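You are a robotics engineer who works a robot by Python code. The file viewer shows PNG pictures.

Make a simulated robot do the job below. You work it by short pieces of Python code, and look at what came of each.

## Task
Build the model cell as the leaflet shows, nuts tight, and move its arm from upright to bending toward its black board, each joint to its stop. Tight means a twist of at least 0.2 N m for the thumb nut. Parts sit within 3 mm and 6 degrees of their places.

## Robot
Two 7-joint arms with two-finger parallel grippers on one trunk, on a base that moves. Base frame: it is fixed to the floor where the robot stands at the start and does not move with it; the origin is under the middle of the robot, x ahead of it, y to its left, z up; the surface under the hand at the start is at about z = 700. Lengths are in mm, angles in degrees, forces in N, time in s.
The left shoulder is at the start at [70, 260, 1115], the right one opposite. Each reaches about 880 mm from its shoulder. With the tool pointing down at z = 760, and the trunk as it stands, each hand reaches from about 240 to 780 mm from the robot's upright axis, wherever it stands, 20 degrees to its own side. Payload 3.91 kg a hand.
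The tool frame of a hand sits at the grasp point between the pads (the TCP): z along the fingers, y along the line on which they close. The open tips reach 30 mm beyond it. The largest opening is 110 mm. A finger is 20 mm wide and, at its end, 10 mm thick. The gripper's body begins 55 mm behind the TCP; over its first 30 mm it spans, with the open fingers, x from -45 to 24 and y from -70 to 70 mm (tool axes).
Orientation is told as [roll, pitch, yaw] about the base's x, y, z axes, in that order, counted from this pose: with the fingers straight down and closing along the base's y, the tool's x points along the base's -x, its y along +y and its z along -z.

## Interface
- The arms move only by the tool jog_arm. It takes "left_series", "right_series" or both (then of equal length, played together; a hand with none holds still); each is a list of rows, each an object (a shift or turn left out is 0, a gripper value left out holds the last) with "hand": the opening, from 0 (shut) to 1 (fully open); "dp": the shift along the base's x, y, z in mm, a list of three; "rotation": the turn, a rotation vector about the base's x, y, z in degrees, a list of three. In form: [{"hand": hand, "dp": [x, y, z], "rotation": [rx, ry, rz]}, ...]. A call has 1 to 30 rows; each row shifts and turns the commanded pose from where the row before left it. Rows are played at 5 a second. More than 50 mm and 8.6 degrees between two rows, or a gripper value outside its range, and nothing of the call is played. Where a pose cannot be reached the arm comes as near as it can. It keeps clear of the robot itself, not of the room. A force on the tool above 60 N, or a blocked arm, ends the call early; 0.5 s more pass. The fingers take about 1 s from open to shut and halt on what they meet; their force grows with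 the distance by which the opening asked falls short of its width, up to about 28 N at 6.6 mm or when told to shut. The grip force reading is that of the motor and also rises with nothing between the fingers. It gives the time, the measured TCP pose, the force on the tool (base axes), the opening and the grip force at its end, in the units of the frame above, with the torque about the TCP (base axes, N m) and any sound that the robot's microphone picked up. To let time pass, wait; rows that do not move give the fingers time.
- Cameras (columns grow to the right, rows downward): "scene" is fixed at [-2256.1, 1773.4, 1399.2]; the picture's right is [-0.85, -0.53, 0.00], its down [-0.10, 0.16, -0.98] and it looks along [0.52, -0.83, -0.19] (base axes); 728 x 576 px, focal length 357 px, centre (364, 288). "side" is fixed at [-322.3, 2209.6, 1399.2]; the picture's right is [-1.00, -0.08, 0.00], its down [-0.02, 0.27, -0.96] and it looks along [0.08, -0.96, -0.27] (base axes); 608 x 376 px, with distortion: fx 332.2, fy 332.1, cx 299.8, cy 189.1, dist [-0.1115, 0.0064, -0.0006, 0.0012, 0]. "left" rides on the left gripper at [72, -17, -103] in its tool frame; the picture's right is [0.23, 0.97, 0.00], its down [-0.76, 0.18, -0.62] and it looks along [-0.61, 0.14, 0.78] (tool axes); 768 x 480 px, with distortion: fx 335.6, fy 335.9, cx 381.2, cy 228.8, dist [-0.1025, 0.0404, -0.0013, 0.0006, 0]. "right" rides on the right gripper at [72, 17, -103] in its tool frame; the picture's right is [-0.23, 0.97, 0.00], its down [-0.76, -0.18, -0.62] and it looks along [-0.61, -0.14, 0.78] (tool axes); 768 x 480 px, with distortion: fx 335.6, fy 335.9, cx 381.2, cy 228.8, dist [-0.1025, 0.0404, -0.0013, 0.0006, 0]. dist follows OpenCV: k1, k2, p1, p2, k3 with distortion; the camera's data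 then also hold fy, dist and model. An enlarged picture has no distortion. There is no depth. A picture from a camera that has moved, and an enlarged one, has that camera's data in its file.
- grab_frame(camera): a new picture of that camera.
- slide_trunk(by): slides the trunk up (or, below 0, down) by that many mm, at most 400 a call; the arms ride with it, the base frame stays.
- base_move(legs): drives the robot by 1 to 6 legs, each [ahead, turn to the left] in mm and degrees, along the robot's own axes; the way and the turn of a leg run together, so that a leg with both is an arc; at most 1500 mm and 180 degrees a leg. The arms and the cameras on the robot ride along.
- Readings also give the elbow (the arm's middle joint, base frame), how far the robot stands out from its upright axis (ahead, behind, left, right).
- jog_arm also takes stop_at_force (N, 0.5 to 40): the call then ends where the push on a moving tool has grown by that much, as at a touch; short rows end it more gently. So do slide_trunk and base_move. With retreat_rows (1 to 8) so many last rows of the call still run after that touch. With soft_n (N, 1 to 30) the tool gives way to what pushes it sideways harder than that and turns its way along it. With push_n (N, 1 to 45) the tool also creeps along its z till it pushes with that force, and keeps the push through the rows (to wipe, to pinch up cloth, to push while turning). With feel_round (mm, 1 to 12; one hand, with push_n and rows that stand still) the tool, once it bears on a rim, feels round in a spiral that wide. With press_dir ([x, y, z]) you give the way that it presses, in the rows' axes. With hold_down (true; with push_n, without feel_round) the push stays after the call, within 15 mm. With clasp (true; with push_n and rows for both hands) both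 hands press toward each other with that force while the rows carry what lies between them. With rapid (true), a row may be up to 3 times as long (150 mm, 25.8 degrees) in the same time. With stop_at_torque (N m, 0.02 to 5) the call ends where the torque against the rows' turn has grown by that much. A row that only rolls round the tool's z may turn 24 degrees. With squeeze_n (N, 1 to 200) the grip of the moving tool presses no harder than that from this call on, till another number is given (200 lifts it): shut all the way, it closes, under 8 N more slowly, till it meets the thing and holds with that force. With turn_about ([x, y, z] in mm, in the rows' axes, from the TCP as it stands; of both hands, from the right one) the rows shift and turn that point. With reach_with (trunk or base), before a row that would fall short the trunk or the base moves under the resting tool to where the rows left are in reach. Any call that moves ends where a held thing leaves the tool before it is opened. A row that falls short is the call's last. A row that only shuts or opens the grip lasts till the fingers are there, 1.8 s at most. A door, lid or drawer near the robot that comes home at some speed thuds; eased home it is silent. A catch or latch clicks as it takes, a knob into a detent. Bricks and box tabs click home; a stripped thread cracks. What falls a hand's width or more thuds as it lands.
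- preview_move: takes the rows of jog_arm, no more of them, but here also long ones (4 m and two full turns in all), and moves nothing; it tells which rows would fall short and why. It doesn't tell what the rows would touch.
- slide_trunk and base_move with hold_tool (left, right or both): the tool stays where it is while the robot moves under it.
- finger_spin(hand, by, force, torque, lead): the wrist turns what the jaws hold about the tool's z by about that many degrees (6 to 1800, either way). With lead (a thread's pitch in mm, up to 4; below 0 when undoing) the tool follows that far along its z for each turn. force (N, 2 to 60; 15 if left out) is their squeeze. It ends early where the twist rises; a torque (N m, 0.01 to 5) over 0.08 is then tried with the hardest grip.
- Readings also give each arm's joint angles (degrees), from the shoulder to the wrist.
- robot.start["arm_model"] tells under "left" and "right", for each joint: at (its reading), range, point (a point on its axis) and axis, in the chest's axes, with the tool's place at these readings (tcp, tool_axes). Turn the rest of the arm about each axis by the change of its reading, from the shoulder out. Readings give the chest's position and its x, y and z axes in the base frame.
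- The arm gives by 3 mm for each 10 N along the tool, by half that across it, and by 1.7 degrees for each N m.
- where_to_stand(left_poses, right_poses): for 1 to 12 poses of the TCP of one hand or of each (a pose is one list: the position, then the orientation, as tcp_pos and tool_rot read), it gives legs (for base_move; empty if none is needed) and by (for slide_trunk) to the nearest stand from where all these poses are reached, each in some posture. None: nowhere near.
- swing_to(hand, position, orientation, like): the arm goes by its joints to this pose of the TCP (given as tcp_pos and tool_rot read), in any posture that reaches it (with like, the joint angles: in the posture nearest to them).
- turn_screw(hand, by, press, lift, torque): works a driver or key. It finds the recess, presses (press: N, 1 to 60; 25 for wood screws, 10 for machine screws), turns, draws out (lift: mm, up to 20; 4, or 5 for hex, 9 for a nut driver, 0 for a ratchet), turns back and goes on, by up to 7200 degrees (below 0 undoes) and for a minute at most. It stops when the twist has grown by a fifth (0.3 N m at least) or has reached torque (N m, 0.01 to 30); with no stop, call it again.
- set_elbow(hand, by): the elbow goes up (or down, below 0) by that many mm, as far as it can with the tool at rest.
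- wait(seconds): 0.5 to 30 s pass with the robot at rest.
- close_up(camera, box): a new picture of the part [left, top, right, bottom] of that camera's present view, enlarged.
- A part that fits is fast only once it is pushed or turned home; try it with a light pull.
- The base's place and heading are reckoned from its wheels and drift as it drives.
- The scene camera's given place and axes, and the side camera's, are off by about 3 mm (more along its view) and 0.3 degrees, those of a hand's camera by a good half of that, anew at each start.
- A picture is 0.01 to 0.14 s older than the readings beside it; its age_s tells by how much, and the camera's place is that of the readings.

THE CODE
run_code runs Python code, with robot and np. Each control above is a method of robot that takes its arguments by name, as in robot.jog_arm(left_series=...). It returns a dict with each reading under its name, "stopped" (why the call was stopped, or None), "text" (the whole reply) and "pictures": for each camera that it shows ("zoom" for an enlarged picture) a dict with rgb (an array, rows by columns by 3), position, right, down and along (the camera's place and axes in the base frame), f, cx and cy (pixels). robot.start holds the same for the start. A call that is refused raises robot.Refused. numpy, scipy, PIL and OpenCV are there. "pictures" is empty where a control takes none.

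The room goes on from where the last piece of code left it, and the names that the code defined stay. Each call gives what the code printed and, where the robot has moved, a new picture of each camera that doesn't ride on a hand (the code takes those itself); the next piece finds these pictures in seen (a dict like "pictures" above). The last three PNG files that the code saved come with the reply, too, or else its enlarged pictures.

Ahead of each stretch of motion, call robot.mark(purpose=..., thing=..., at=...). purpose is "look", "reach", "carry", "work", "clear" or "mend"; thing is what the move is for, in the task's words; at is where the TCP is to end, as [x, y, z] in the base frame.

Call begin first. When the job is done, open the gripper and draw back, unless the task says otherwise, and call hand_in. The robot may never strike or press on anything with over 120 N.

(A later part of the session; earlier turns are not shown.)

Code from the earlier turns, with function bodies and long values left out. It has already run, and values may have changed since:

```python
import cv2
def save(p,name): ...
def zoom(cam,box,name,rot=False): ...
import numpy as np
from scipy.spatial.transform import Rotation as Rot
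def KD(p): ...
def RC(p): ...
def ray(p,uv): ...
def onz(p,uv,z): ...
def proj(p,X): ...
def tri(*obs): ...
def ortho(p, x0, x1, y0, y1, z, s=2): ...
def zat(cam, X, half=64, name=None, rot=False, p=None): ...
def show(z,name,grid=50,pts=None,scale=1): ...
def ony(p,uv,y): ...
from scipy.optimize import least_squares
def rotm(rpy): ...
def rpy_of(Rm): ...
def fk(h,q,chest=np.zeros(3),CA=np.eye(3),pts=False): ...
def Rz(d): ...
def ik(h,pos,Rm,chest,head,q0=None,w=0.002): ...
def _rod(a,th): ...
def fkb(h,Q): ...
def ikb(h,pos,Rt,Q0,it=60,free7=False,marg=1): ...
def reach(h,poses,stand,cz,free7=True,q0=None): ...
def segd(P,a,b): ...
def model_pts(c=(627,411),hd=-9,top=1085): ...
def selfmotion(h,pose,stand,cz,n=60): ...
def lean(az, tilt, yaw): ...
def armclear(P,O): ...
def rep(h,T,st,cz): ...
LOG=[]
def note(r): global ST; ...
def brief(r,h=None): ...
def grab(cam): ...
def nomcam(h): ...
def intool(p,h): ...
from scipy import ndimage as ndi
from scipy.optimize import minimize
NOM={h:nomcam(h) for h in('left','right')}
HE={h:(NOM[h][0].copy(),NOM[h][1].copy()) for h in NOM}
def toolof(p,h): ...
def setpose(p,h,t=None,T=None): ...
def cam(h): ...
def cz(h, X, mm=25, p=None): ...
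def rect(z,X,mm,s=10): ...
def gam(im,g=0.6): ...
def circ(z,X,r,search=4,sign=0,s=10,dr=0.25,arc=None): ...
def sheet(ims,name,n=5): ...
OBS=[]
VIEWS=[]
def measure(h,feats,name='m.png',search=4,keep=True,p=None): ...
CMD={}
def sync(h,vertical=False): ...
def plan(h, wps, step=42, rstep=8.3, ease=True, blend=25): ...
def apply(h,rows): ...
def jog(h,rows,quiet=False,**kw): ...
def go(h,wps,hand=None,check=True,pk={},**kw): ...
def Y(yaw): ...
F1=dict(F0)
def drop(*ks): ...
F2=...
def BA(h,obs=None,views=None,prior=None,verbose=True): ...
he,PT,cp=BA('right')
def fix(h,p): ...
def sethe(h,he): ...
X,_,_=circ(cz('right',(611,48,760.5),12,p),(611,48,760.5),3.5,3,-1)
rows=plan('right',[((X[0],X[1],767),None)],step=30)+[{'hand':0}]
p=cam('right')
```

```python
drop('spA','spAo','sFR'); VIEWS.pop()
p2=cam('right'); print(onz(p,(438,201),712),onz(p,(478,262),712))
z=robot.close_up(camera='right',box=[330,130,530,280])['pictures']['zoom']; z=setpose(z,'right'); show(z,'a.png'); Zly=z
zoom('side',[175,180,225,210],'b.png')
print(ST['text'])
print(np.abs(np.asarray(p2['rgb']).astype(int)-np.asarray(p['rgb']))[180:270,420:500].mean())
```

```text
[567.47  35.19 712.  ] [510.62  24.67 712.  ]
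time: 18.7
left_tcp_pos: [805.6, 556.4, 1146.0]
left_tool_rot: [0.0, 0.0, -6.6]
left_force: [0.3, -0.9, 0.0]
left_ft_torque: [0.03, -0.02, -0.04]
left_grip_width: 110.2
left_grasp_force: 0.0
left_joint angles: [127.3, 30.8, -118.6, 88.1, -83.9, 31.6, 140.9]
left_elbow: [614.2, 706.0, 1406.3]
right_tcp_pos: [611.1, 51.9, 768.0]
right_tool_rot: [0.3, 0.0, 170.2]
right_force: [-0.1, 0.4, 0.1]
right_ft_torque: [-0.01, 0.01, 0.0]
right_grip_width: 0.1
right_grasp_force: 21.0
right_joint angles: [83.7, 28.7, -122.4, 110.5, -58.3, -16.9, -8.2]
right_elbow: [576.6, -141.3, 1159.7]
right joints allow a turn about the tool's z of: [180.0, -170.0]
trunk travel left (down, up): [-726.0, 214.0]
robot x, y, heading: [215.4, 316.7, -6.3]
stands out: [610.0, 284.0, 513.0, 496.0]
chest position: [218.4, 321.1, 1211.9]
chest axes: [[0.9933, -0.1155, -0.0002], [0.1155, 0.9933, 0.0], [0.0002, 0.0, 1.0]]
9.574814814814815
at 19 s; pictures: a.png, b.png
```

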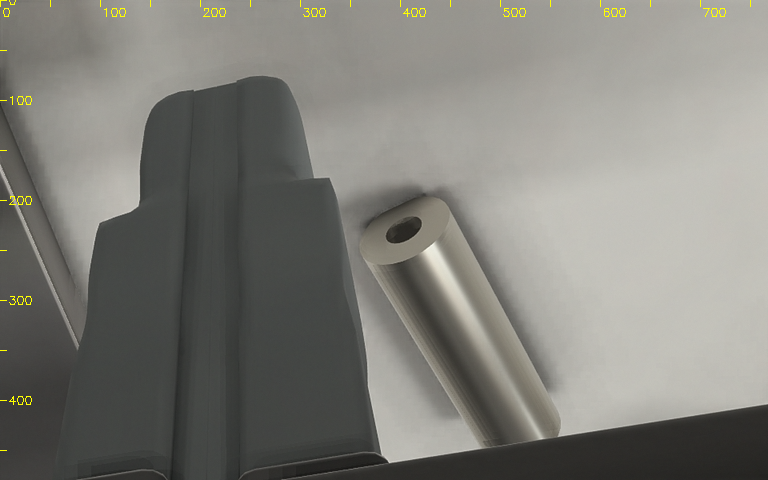

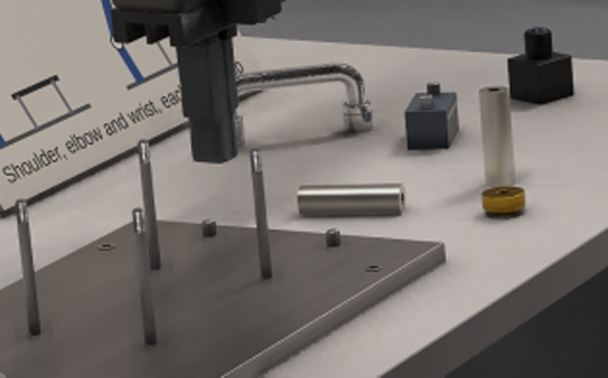

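```python
print(onz(Zly,(404,230),712))
fix('right',p2)
robot.mark(purpose='reach',thing='spacer',at=[468,-33,767])
r=go('right',[((600,45,815),None),((468,-33,825),Y(-235))],hand=40)
p=cam('right')
F3={'spB':((468,-33,761),3.5,0),'nut1':((446,26,713),12.4,0,.04),'sNR':((473,171,714),5,0,.08),'pNR':((510,130,721),2.5,-1)}
show(p,'a.png',pts=[f[0] for f in F3.values()])
m=measure('right',F3,p=p,search=4); print(p['tool'][0])
```

```text
[567.31  35.27 712.  ]
right pos [470.2, -33.2, 825.4] rot [0.0, 0.0, 125.3] F [0.3, 0.0, 0.5] T [0.01, 0.0, 0.0] w 40.2 g 0.1 q [86.2, 51.4, -124.6, 140.4, -65.9, -29.7, 41.4] elb [478.2, -253.5, 1182.8]
t 20.8 base [215.4, 316.7, -6.3] chest [218.2, 321.1, 1214.9] stopped None
["right joints allow a turn about the tool's z of: [130.0, -210.0]"]
  off cmd [ 2.2 -0.2  0.4]
spB [466.82 -34.35 761.  ] r 3.56
nut1 [444.65  25.99 713.  ] r 12.48
sNR [471.22 167.16 714.  ] r 4.54
pNR [511.43 127.88 721.  ] r 1.99
[468.11 -34.24 824.76]
at 21 s; pictures: scene, side, a.png, m.png
```

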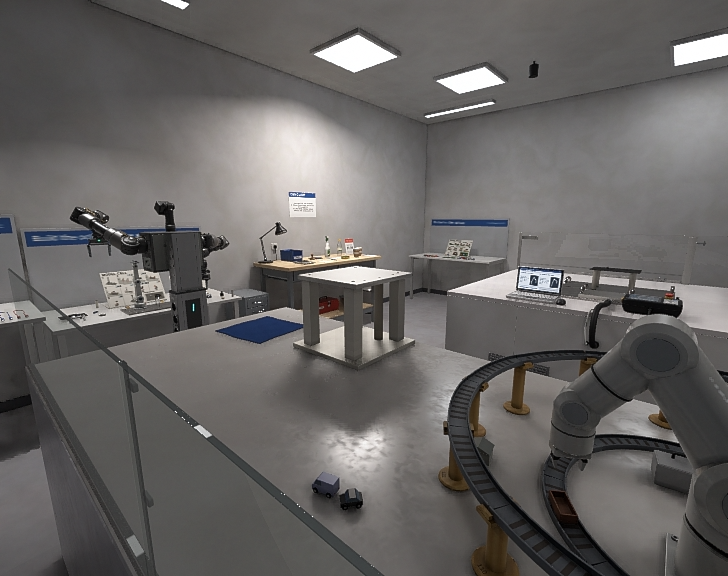

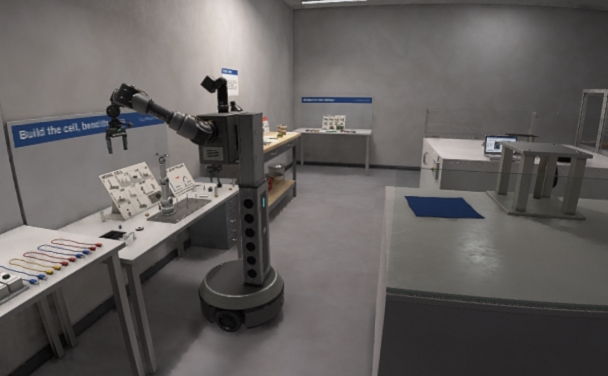

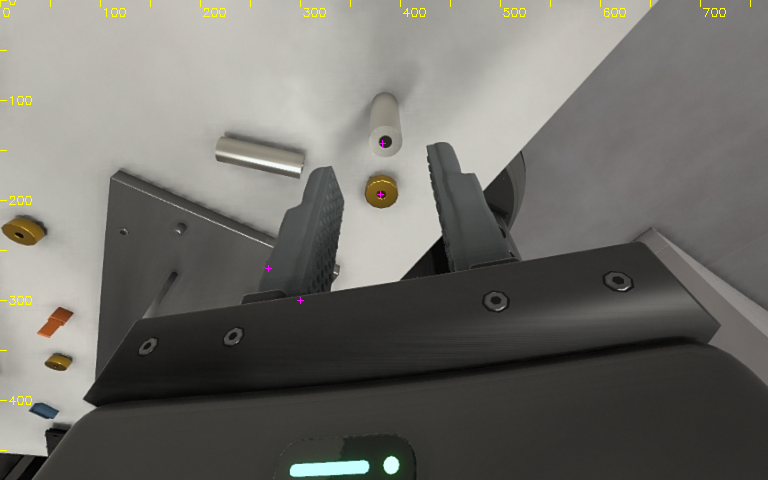

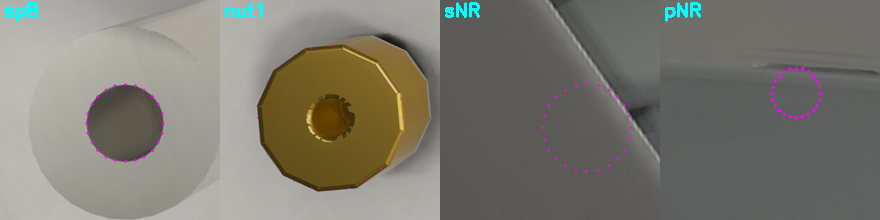

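```python
drop('sNR','pNR')
def more(h,feats,p,**kw):
    v=len(VIEWS)-1; n=len(OBS); out=measure(h,feats,p=p,**kw); VIEWS.pop()
    OBS[n:]=[(v,)+o[1:] for o in OBS[n:]]; return out
more('right',{'sFR':(tuple(onz(p,(124,232),714)),5,0,.08),'nut3':(tuple(onz(p,(20,235),713)),12.4,0,.04),'pFR':(tuple(onz(p,(179,232),722)),2.5,0)},p,name='m0.png',search=3)
fix('right',p); X=m['spB']
r=go('right',[((X[0],X[1],764),None)],pk={'step':25})
p=cam('right'); show(p,'a.png')
m=measure('right',{'spB':(X,3.5,0),'spBo':(X,9,0,.05)},p=p,search=3); t,T=p['tool']; print(t,'in tool',T.T@(m['spB']-t))
```

```text
sFR [638.96 145.3  714.  ] r 4.96
nut3 [729.55 187.23 713.  ] r 12.60
pFR [588.91 118.03 722.  ] r 2.10
right pos [468.0, -33.2, 763.7] rot [0.0, 0.0, 125.3] F [0.1, -0.8, 0.3] T [-0.02, -0.02, 0.01] w 40.2 g 0.0 q [75.4, 51.2, -123.6, 130.8, -58.7, -35.1, 30.3] elb [467.0, -252.5, 1136.0]
t 22.0 base [215.4, 316.7, -6.3] chest [218.1, 320.8, 1214.9] stopped None
["right joints allow a turn about the tool's z of: [140.0, -200.0]"]
  off cmd [ 1.18  1.15 -0.3 ]
spB [467.56 -35.38 761.  ] r 3.59
spBo [467.57 -35.38 761.  ] r 8.94
[467.54 -35.56 763.52] in tool [-0.14 -0.12  2.52]
at 22 s; pictures: scene, side, m0.png, a.png, m.png
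```

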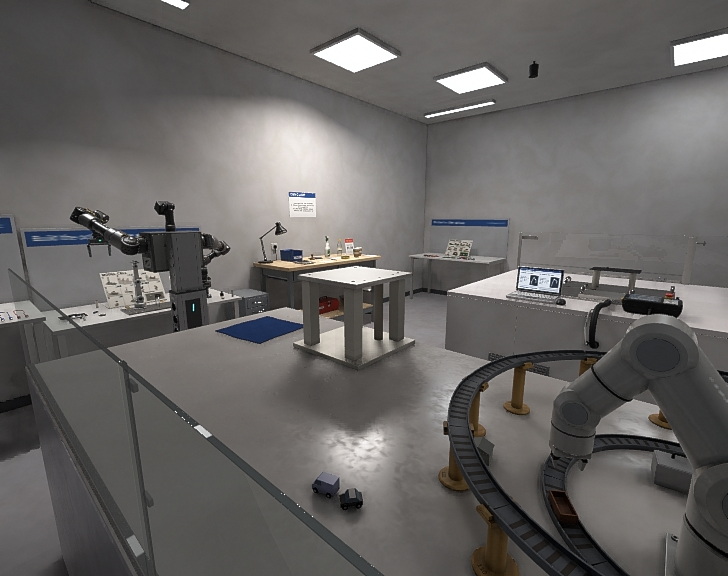

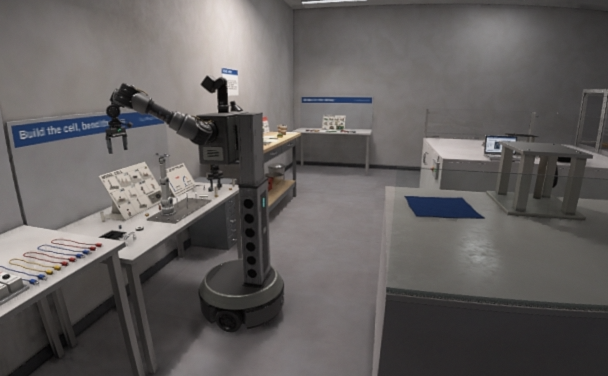

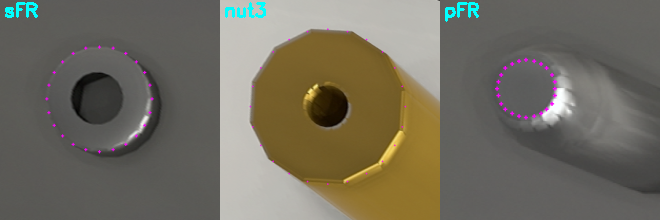

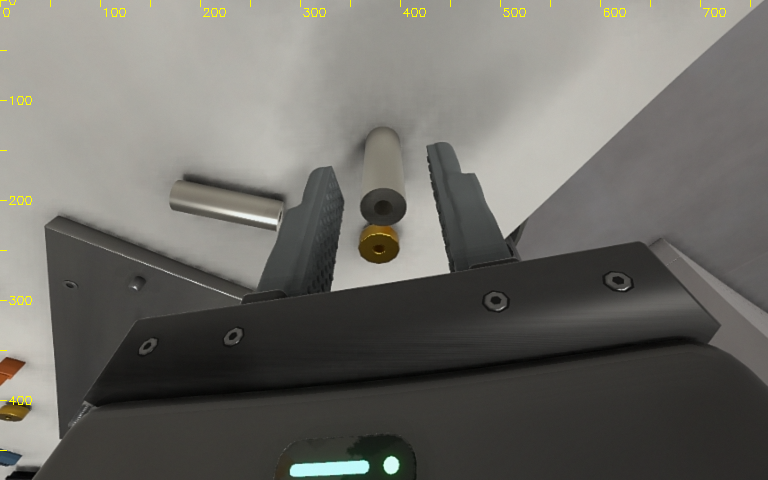

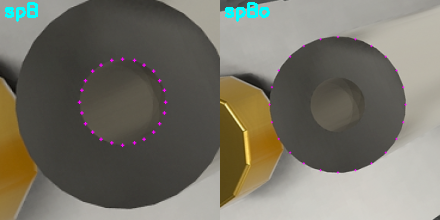

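```python
drop('spBo')
r=jog('right',[{'hand':0}],squeeze_n=6)
p=cam('right'); show(p,'a.png')
m=measure('right',{'spB':(X,3.6,0),'spBo':(X,9,0,.05)},p=p,search=4,keep=False); t,T=p['tool']; print(t,'in tool',T.T@(m['spB']-t))
```

```text
right pos [468.3, -32.9, 763.7] rot [0.0, -0.1, 125.3] F [-0.5, -0.7, -0.4] T [-0.05, 0.0, 0.0] w 17.7 g 7.3 q [75.4, 51.2, -123.5, 130.8, -58.7, -35.1, 30.3] elb [468.0, -250.6, 1131.9]
t 24.2 base [215.4, 316.7, -6.3] chest [218.1, 320.9, 1214.9] stopped None
["right joints allow a turn about the tool's z of: [140.0, -200.0]"]
  off cmd [ 1.48  1.45 -0.3 ]
spB [468.03 -35.05 761.  ] r 3.56
spBo [468.07 -35.04 761.  ] r 8.94
[468.   -35.2  763.47] in tool [-0.11 -0.12  2.47]
at 24 s; pictures: scene, side, a.png, m.png
```

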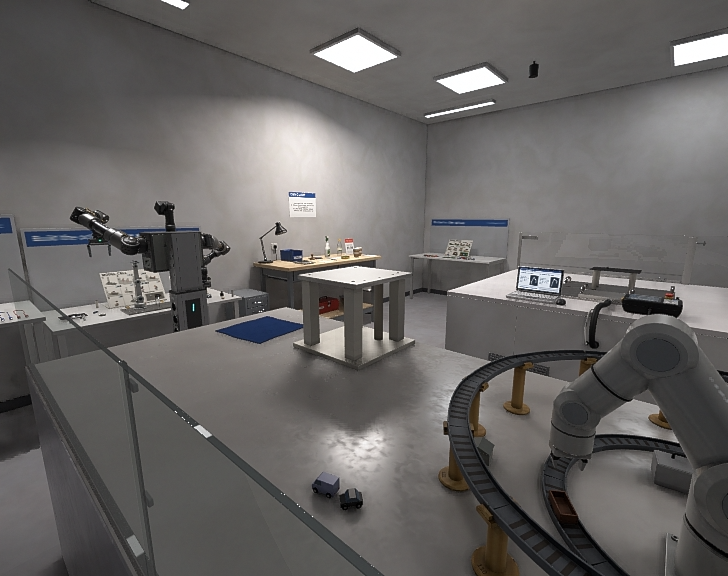

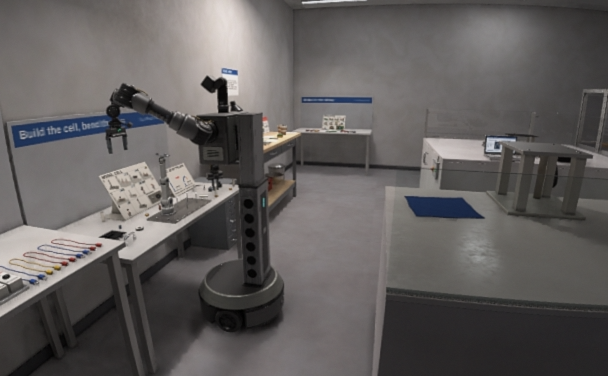

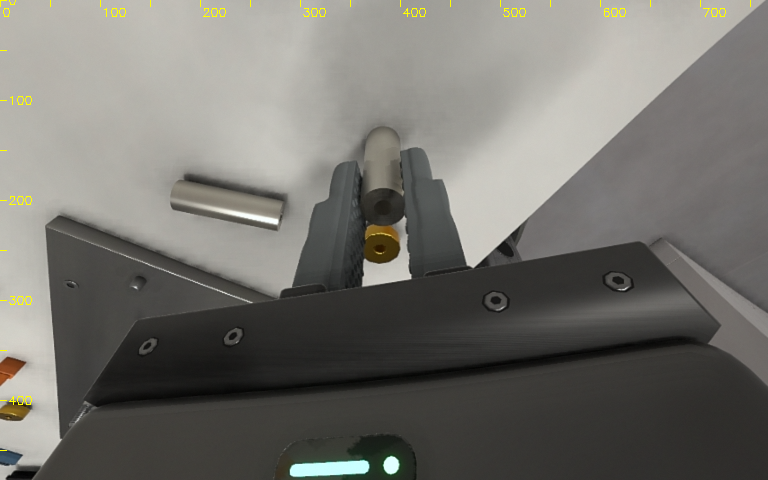

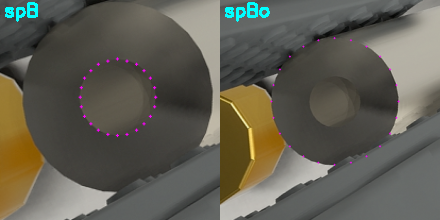

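```python
he,PT,cp=BA('right'); 
fix('right',p)
robot.mark(purpose='carry',thing='spacer',at=[613,296,775])
r=go('right',[((470,-30,870),None),((600,230,885),Y(-279)),((613.5,295.5,862),None)],squeeze_n=12)
p=cam('right'); 
F4={'FL':((613.5,296,788.5),2,0),'FR':((594.5,181.6,788.5),2,0),'NL':((544.5,307,788.5),2,0)}
show(p,'a.png',pts=[f[0] for f in F4.values()])
```

```text
HE [-0.73 -0.22 -0.01  0.27  0.02  0.  ] +- [0.85 0.92 1.7  0.13 0.11 0.21]
views [[-0.07 -0.45  0.2  -0.07  0.01  0.03]
 [ 0.68  0.1  -0.27  0.   -0.06  0.01]
 [-0.32  0.62 -0.03  0.02  0.01  0.01]
 [ 0.1  -0.46 -0.11 -0.01 -0.01 -0.06]
 [-0.33  0.2   0.22  0.    0.    0.  ]]
FL [613.31 295.67 789.43] +- [0.97 0.83 2.04] res [0.01, 0.01]
FR [594.44 181.49 789.06] +- [0.62 0.62 1.93] res [0.04, 0.04]
nut3 [728.12 184.49 714.63] +- [0.85 0.98 2.14] res [0.05, 0.08, 0.12]
pFR [588.65 117.34 722.23] +- [0.52 0.59 1.99] res [0.11, 0.12, 0.22]
pNR [510.13 130.13 721.78] +- [0.63 0.61 2.13] res [0.04, 0.04]
sFR [639.   144.64 714.18] +- [0.62 0.7  2.04] res [0.06, 0.05, 0.05]
spA [610.01  49.51 761.14] +- [0.49 0.61 2.02] res [0.1, 0.1, 0.02]
spB [466.6  -34.62 760.38] +- [0.66 0.64 2.09] res [0.03, 0.07, 0.04]
PREVIEW right hand would fall short: row 3 (row 3: joint 3, 4 at its end (1 is at the shoulder); short by 8.0 mm and 0.0 degrees; another posture of the arm reaches the last pose; with reach_with the robot looks for a place from which the rows are in reach)
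at 24 s; pictures: scene, side, a.png
```

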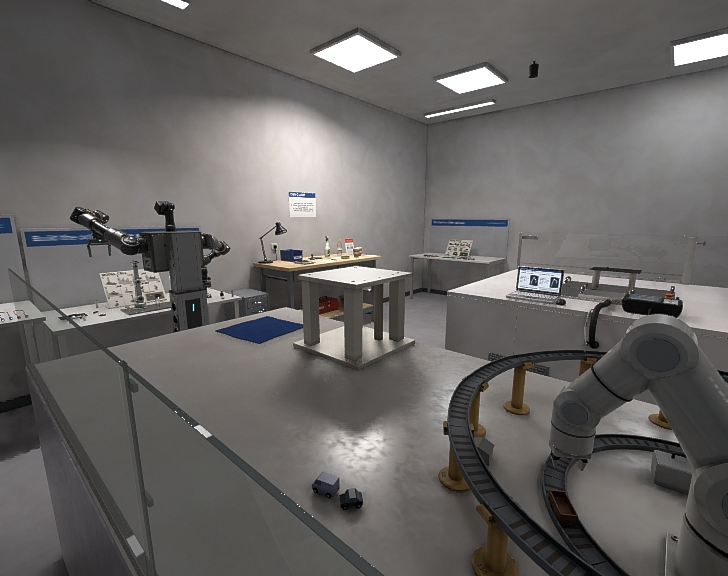

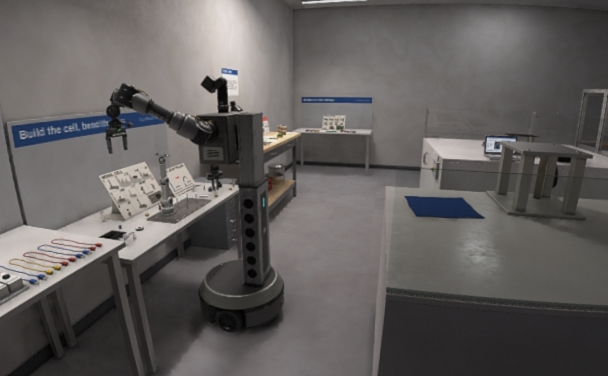

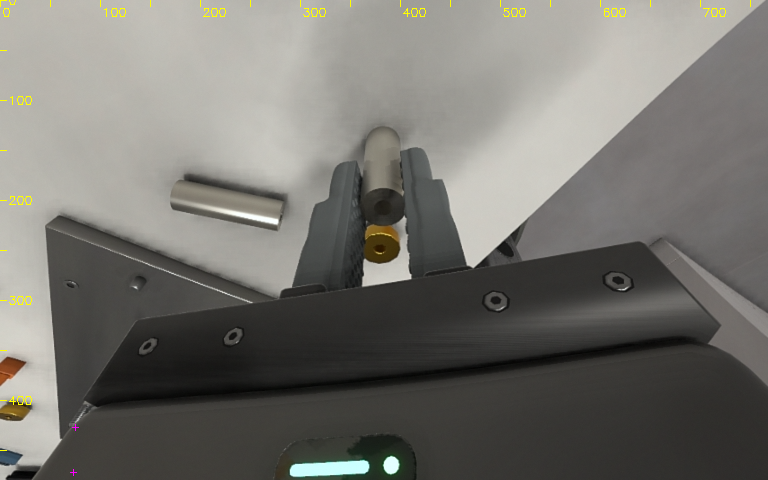

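```python
r=go('right',[((472,-35,795),None),((550,40,872),Y(-245)),((605,250,880),Y(-279)),((613.5,295.5,862),None)],squeeze_n=12)
p=cam('right'); 
show(p,'a.png',pts=[f[0] for f in F4.values()])
z=cz('right',(613.5,296,770),45,p); show(z,'b.png',pts=[(613.5,296,789),(613.5,296,714)])
```

```text
right pos [611.7, 296.0, 863.4] rot [0.0, 0.0, 81.2] F [0.1, 0.5, 0.1] T [0.01, 0.02, 0.02] w 17.7 g 10.7 q [90.1, -5.6, -109.5, 103.1, -70.8, -4.3, 110.2] elb [638.0, 75.4, 1208.4]
t 27.1 base [215.4, 316.8, -6.3] chest [218.3, 321.1, 1218.5] stopped None
["right joints allow a turn about the tool's z of: [60.0, -290.0]"]
  off cmd [-1.8  0.5  1.4]
at 27 s; pictures: scene, side, a.png, b.png
```

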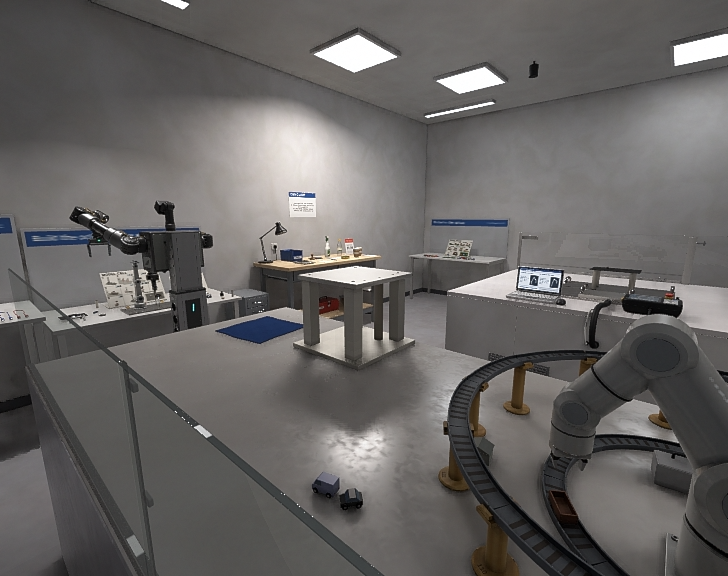

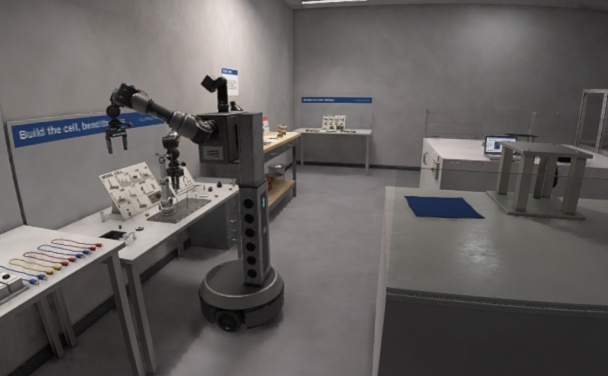

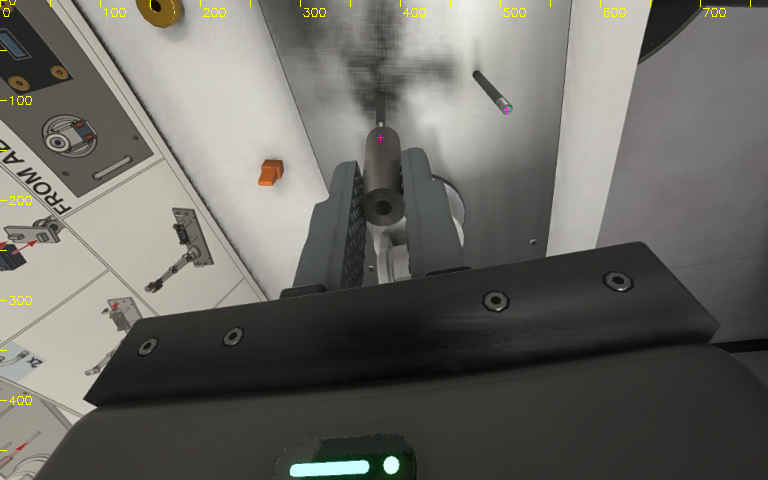

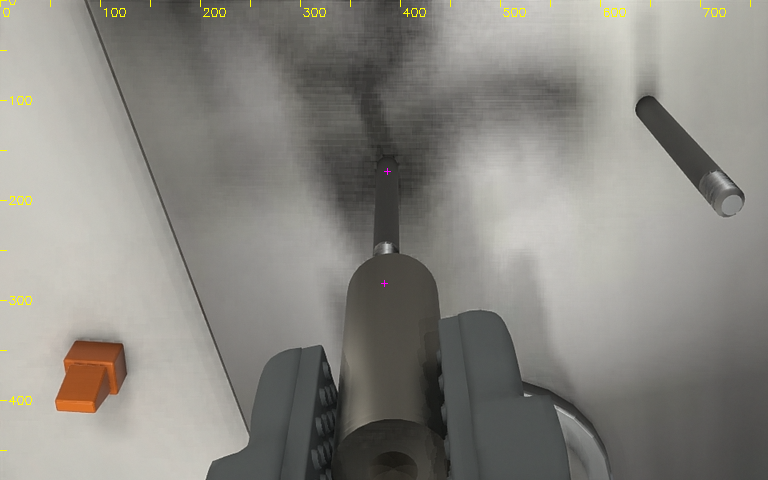

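```python
t,T=p['tool']
m=measure('right',{'NL':((544.5,306,789),2,0),'sNL':(tuple(onz(p,(533,242),714)),5,0,.08),'held':(t+T@np.array([0,0,3.1]),9,0,.03)},p=p,search=3); drop('held')
print('tool',t,'held',m['held'],T.T@(m['held']-t))
def ring(X,r,n=24,a0=0,a1=360): 
    a=np.radians(np.linspace(a0,a1,n)); return np.array(X)+r*np.c_[np.cos(a),np.sin(a),0*a]
HD=-9.38; ex=Rz(HD)[:,0]; ey=Rz(HD)[:,1]
FL=m['NL']+69.8*ex; print('FL',FL)
z=cz('right',(613.5,296,750),22,p); z['rgb']=gam(z['rgb'])
bot=m['held']+T[:,2]*57
show(z,'a.png',pts=np.vstack([ring([FL[0],FL[1],714],3,7,170,350),ring([FL[0],FL[1],740],3,2,-12,168),ring([FL[0],FL[1],765],3,2,-12,168),ring(bot,9,13,170,350)]),scale=1.5)
z=cz('right',(544.5,306,750),30,p); z['rgb']=gam(z['rgb']); NL=m['NL']
show(z,'b.png',pts=np.vstack([ring([NL[0],NL[1],714],3,9,180,400),ring(NL,2,9)]),scale=1.5)
```

```text
NL [543.72 306.6  789.  ] r 2.00
sNL [523.46 486.98 714.  ] r 4.90
held [611.17 294.97 860.2 ] r 8.99
tool [610.8  294.46 863.3 ] held [611.17 294.97 860.2 ] [-0.56 -0.29  3.1 ]
FL [612.59 295.22 789.  ]
at 27 s; pictures: m.png, a.png, b.png
```

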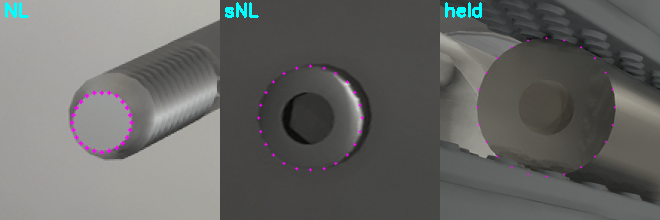

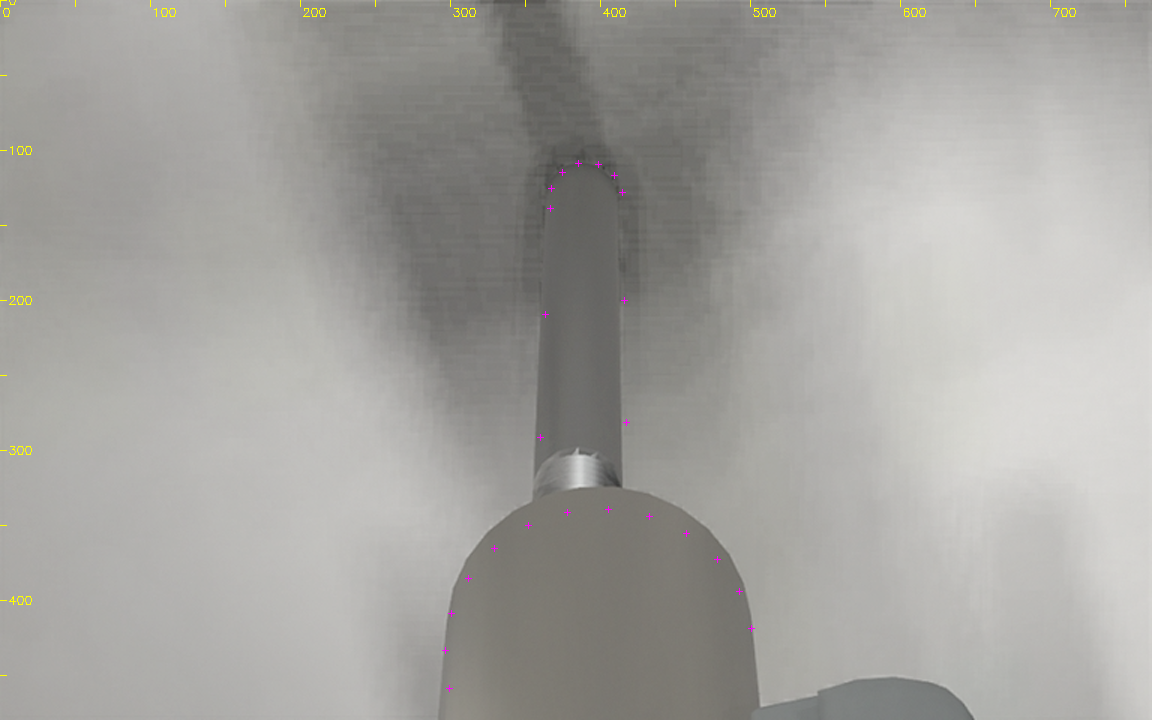

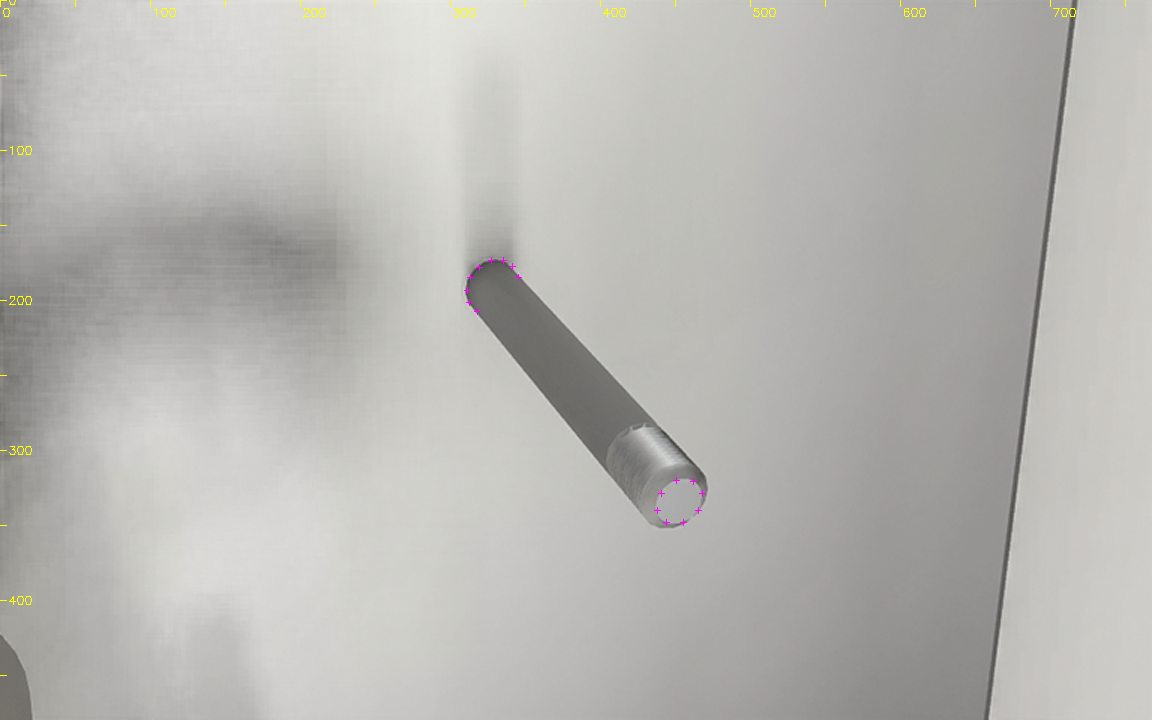

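```python
fix('right',p)
d=np.array([612.85,295.2,0])-np.r_[m['held'][:2],0]; print(d)
rows=[{'dp':[d[0],d[1],-4]},{'dp':[0,0,-4]}]+[{'dp':[0,0,-10]}]*7+[{'dp':[0,0,-4]}]*3
r=jog('right',rows,stop_at_force=5)
p=cam('right'); show(p,'a.png')
```

```text
[1.68 0.23 0.  ]
right pos [613.6, 299.7, 839.0] rot [0.1, -0.1, 81.2] F [-0.1, -0.1, -0.6] T [0.02, 0.02, -0.01] w 17.7 g 11.2 q [87.3, -6.2, -111.3, 100.2, -69.7, -6.2, 107.9] elb [635.7, 80.3, 1191.9]
t 29.0 base [215.4, 316.7, -6.3] chest [218.4, 321.3, 1218.4] stopped stopped in row 5 (right hand): the force on the tool changed by as much as was asked; the commanded pose now lies on the row's line, as far along as the tool got
["right joints allow a turn about the tool's z of: [60.0, -290.0]", "stopped in row 5 (right hand): the force on the tool changed by as much as was asked; the commanded pose now lies on the row's line, as far along as the tool got"]
  off cmd [ 1.13  5.01 65.7 ]
at 29 s; pictures: scene, side, a.png
```

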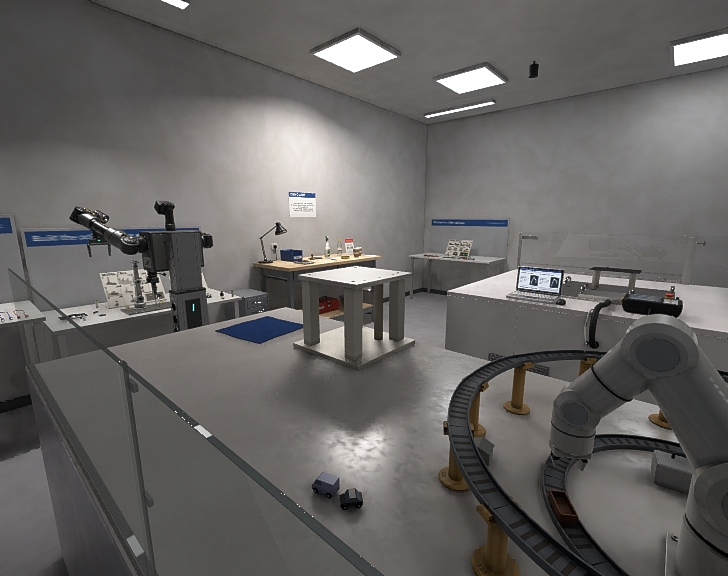

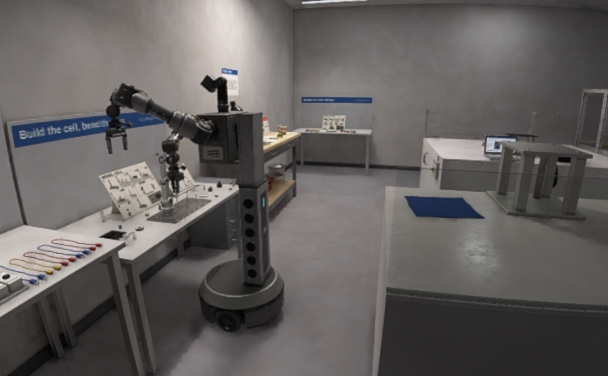

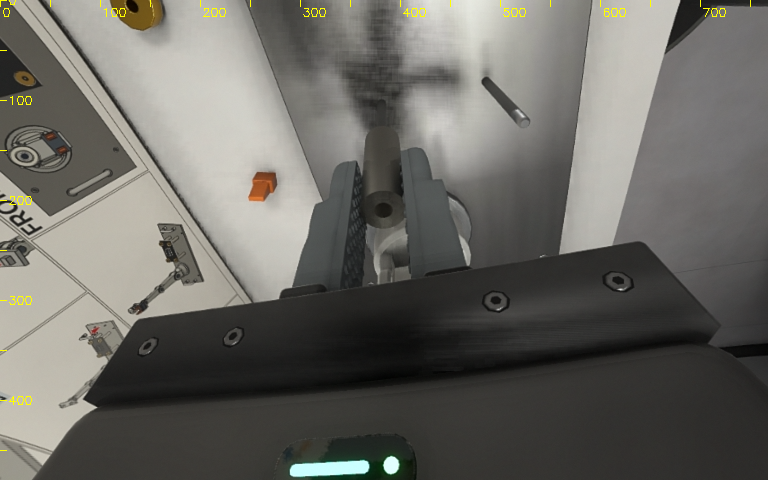

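```python
t,T=p['tool']
m2=measure('right',{'NL':((544,307,789),2,0),'held':(t+T@np.array([0,0,3.1]),9,0,.03),'hh':(t+T@np.array([0,0,3.1]),3.6,0,.05)},p=p,search=4); drop('held','hh')
print('tool',t,'held',m2['held'],T.T@(m2['held']-t)); FL=m2['NL']+70.1*ex; print('FL',FL)
z=cz('right',(613.5,296,790),30,p); z['rgb']=gam(z['rgb'])
bot=m2['held']+T[:,2]*60
show(z,'a.png',pts=np.vstack([ring([FL[0],FL[1],714],3,7,170,350),ring([FL[0],FL[1],bot[2]],9,13,170,350)]),scale=1.5)
for s in LOG[-8:]:
    f=fk('right',s['right_joint angles'],np.array(s['chest position']),Rz(-6.63)); print(s['time'],s['right_tcp_pos'],f[0],s['chest position'])
```

```text
NL [543.88 303.32 789.  ] r 1.28
held [612.41 299.09 836.41] r 9.04
hh [612.35 299.1  836.41] r 3.62
tool [611.65 297.53 839.51] held [612.41 299.09 836.41] [-1.66 -0.51  3.1 ]
FL [613.04 291.9  789.  ]
13.9 [593.5, 110.0, 999.1] [594.75 110.48 998.17] [218.5, 321.2, 1214.5]
16.8 [609.3, 51.0, 835.5] [610.97  49.93 833.7 ] [218.5, 321.3, 1212.0]
18.7 [611.1, 51.9, 768.0] [610.65  52.42 766.91] [218.4, 321.1, 1211.9]
20.8 [470.2, -33.2, 825.4] [469.51 -33.76 825.05] [218.2, 321.1, 1214.9]
22.0 [468.0, -33.2, 763.7] [468.23 -33.96 763.47] [218.1, 320.8, 1214.9]
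24.2 [468.3, -32.9, 763.7] [468.87 -33.51 763.71] [218.1, 320.9, 1214.9]
27.1 [611.7, 296.0, 863.4] [612.58 296.62 863.79] [218.3, 321.1, 1218.5]
29.0 [613.6, 299.7, 839.0] [613.78 298.22 839.42] [218.4, 321.3, 1218.4]
at 29 s; pictures: m.png, a.png
```

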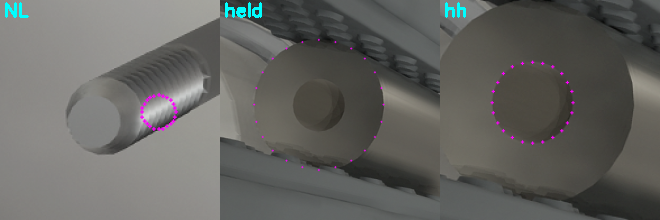

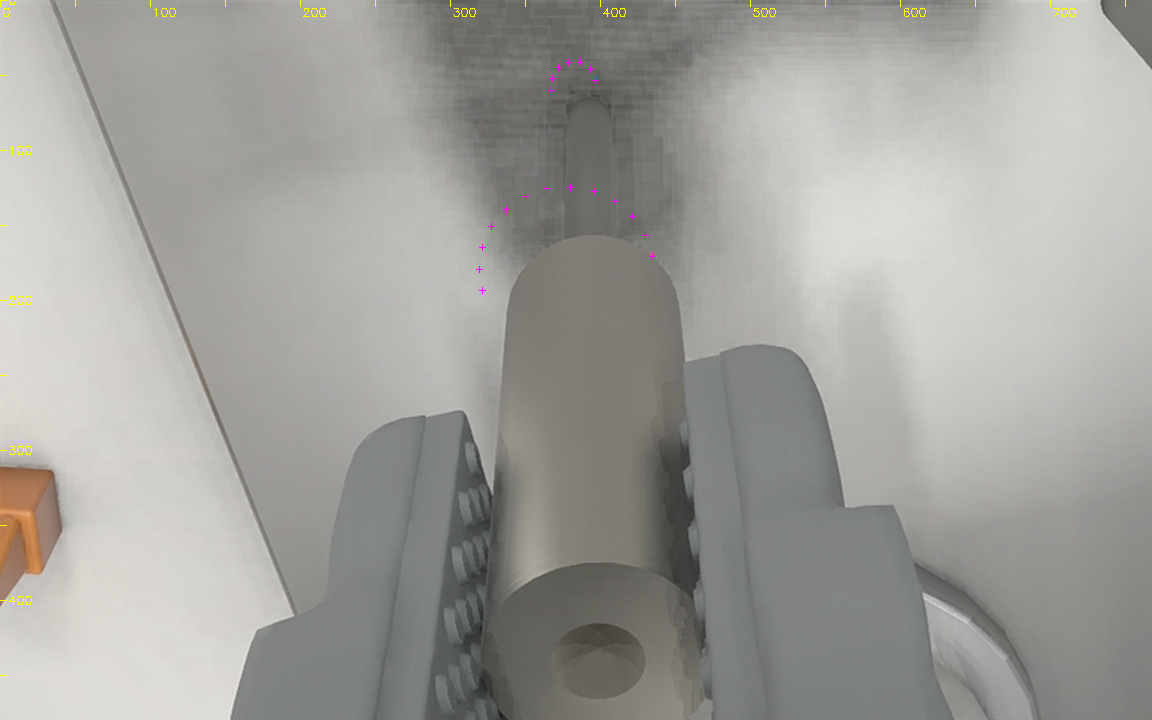

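```python
drop('NL')
def circ(z,X,r,search=4,sign=0,s=10,dr=0.25,arc=None):
    X=np.array(X,float); mm=r*(1+dr)+search+2; im=rect(z,X,mm,s); g=ndi.gaussian_filter(gam(im).astype(float).mean(2),1.3)
    gy,gx=np.gradient(g); a=np.linspace(0,2*np.pi,72,endpoint=False)
    if arc is not None: a=np.radians(np.linspace(arc[0],arc[1],60))
    ex,ey=-np.sin(a),-np.cos(a)
    def sc(cx,cy,rr,sat=True):
        xs=cx[...,None]+rr*s*ex; ys=cy[...,None]+rr*s*ey
        a_,b_=ndi.map_coordinates(gx,[ys,xs],order=1),ndi.map_coordinates(gy,[ys,xs],order=1)
        v=a_*ex+b_*ey; v=np.abs(v) if sign==0 else np.maximum(v*sign,0)
        v=v*(v/(np.hypot(a_,b_)+1e-6))**8
        return (v/(v+0.7)).mean(-1) if sat else np.sqrt(v+1e-6).mean(-1)
    c0=mm*s; o=np.arange(-search*s,search*s+1,1.5); CX,CY=np.meshgrid(c0+o,c0+o); best=(-1,)
    for rr in (np.linspace(r*(1-dr),r*(1+dr),max(3,int(2*r*dr/.15)+1)) if dr else [r]):
        v=sc(CX,CY,rr); i=v.argmax()
        if v.flat[i]>best[0]: best=(v.flat[i],CX.flat[i],CY.flat[i],rr)
    x0=np.array([best[1],best[2],best[3]*s])
    res=minimize(lambda x:-sc(np.array([x[0]]),np.array([x[1]]),x[2]/s if dr else r,False)[0],x0,method='Nelder-Mead',options={'initial_simplex':x0+np.r_[np.zeros((1,3)),.6*np.eye(3)]})
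    cx,cy,rr=res.x
    if not dr: rr=r*s
    P=np.array([X[0]+mm-cy/s,X[1]+mm-cx/s,X[2]]); im=gam(im,.8).copy(); k=220/im.shape[0]
    im=cv2.resize(im,(220,220),interpolation=cv2.INTER_AREA)
    for e1,e2 in zip(ex[::3],ey[::3]): cv2.circle(im,(int(round((cx+rr*e1+.5)*k-.5)),int(round((cy+rr*e2+.5)*k-.5))),1,(255,0,255),-1)
    return P,rr/s,im
more('right',{'NL':((544,307,789),2,0,.1)},p)
rows=[{'dp':[0,-1.9,-2]}]+[{'dp':[0,0,-10]}]*5+[{'dp':[0,0,-4]}]*4
r=jog('right',rows,stop_at_force=7,squeeze_n=8)
p=cam('right'); show(p,'a.png')
```

```text
NL [543.11 308.26 789.  ] r 1.98
right pos [614.5, 294.3, 840.4] rot [0.1, 0.0, 81.2] F [-0.7, 0.9, -0.1] T [0.02, 0.02, -0.01] w 17.7 g 8.8 q [87.2, -5.8, -111.3, 100.3, -69.8, -6.4, 107.7] elb [634.0, 79.4, 1187.0]
t 30.2 base [215.4, 316.7, -6.3] chest [218.2, 321.4, 1218.5] stopped stopped in row 2 (right hand): the force on the tool changed by as much as was asked; the commanded pose now lies on the row's line, as far along as the tool got
["right joints allow a turn about the tool's z of: [60.0, -290.0]", "stopped in row 2 (right hand): the force on the tool changed by as much as was asked; the commanded pose now lies on the row's line, as far along as the tool got"]
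  off cmd [ 0.9 -3.5 69.4]
at 30 s; pictures: scene, side, m.png, a.png
```

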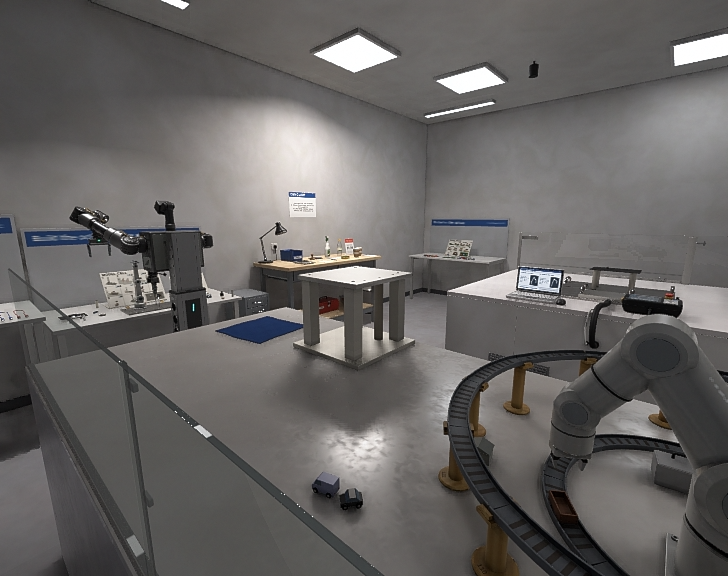

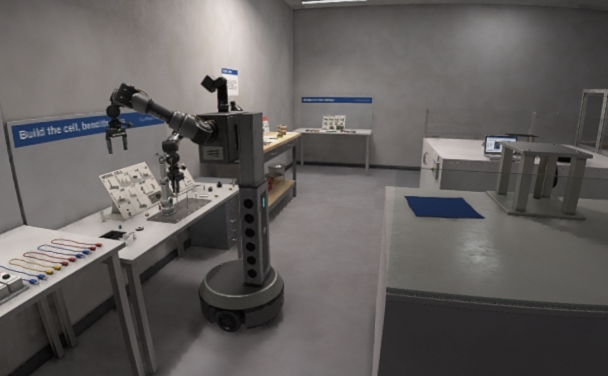

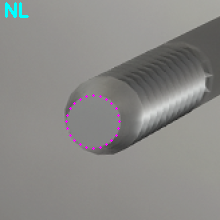

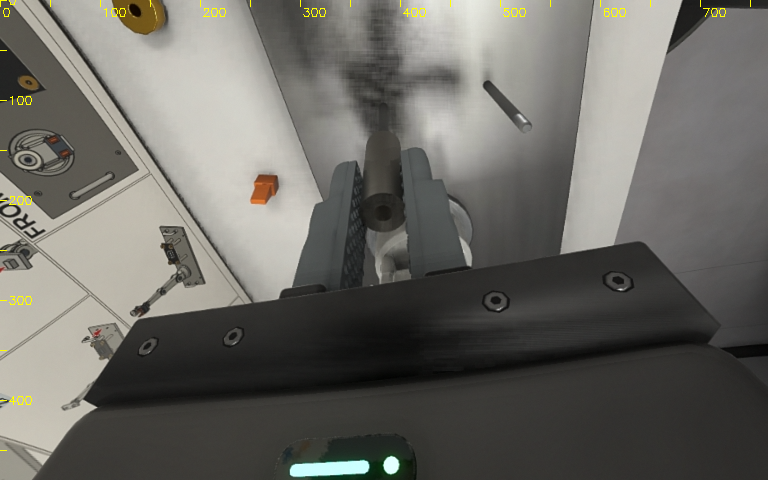

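```python
t,T=p['tool']
m2=measure('right',{'NL':((544,307,789),2,0,.1),'held':(t+T@np.array([0,0,2]),9,0,.04),'hh':(t+T@np.array([0,0,2]),3.6,0,.05)},p=p,search=4); drop('held','hh')
print('tool',t,'held',m2['held'],T.T@(m2['held']-t)); FL=m2['NL']+70.1*ex; print('FL',FL)
z=cz('right',(613.5,296,790),30,p); z['rgb']=gam(z['rgb'])
bot=m2['held']+T[:,2]*60
show(z,'a.png',pts=np.vstack([ring([FL[0],FL[1],714],3,7,170,350),ring([FL[0],FL[1],bot[2]],9,13,170,350)]),scale=1.5)
zc=robot.close_up(camera='side',box=[160,180,190,212])['pictures']['zoom']; show(zc,'b.png')
z=cz('right',m2['NL']-[0,0,8],8,p); z['rgb']=gam(z['rgb']); NL=m2['NL']
show(z,'c.png',pts=np.vstack([ring(NL-[0,0,13],3,9,180,400),ring(NL-[0,0,25],3,9,180,400)]))
```

```text
NL [544.09 308.16 789.  ] r 1.97
held [613.89 297.52 836.08] r 9.31
hh [613.88 297.49 836.08] r 3.72
tool [612.9  295.39 838.08] held [613.89 297.52 836.08] [-2.26 -0.66  2.  ]
FL [613.25 296.74 789.  ]
at 30 s; pictures: a.png, b.png, c.png
```

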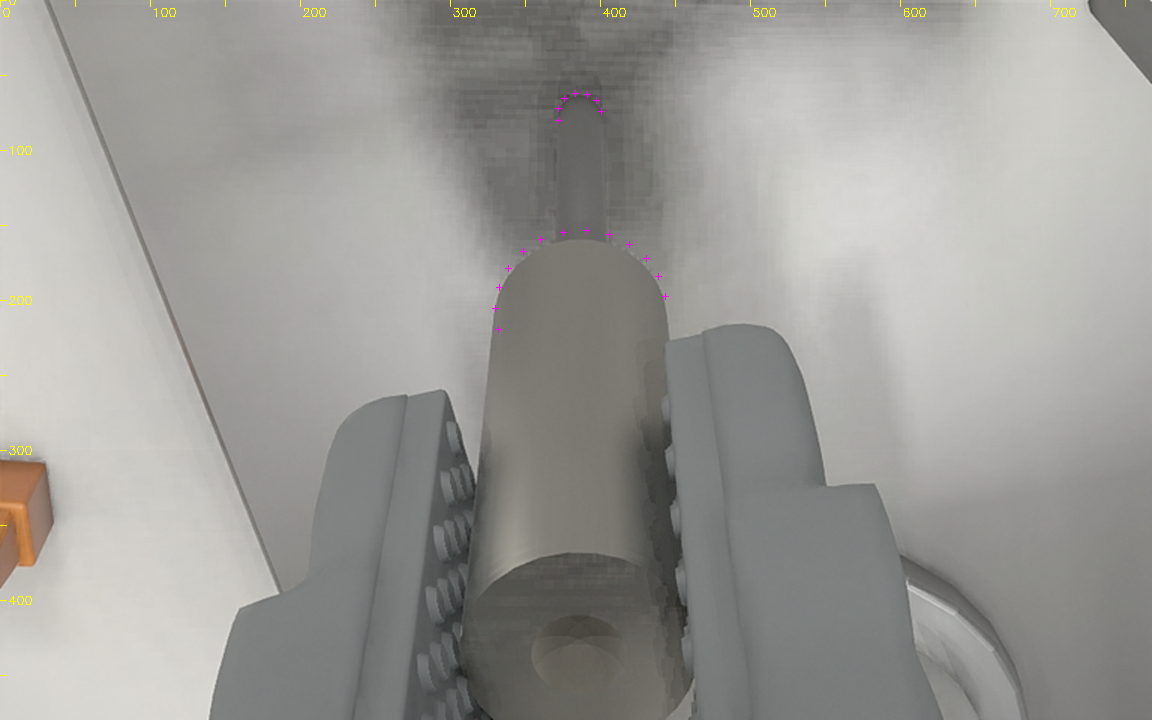

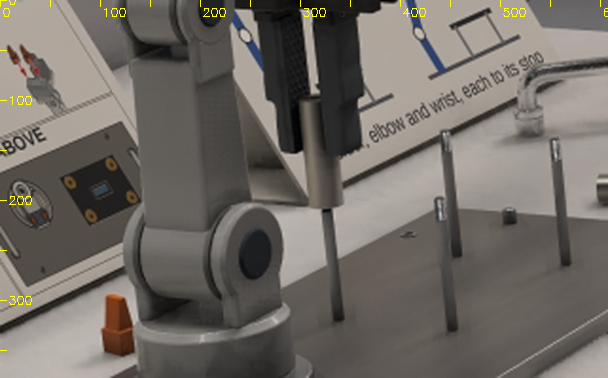

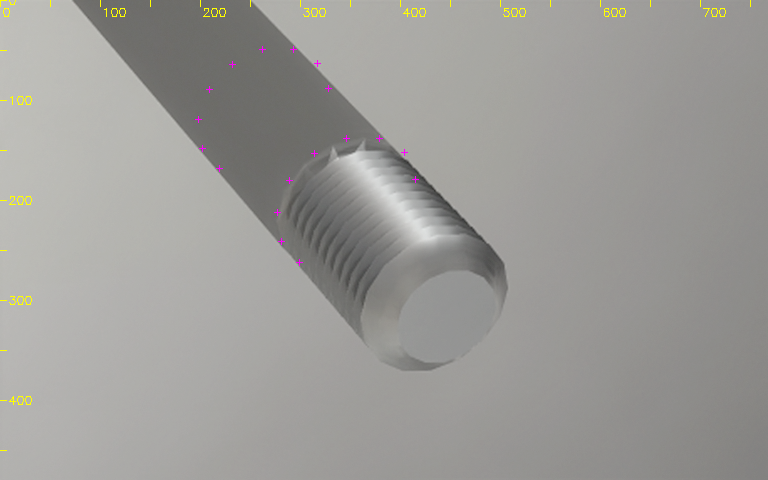

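```python
r=jog('right',[{'dp':[0,0.6,0]}]*0+[{}]*3,push_n=6,feel_round=2,squeeze_n=24); sync('right',True)
p=cam('right'); show(p,'a.png')
```

```text
right pos [615.4, 294.3, 771.1] rot [0.0, 0.0, 82.7] F [4.0, 1.9, 6.7] T [0.06, -0.15, -0.01] w 16.5 g 20.1 q [78.8, -6.4, -114.8, 92.3, -66.9, -12.1, 99.4] elb [629.3, 80.1, 1136.0]
t 54.6 base [215.5, 316.7, -6.3] chest [218.5, 321.3, 1218.6] stopped None
["right joints allow a turn about the tool's z of: [70.0, -290.0]", 'the right tool went since the first touch: [-0.5, -0.9, -0.3]']
  off cmd [  0.9   0.  -69.3]
at 55 s; pictures: scene, side, a.png
```

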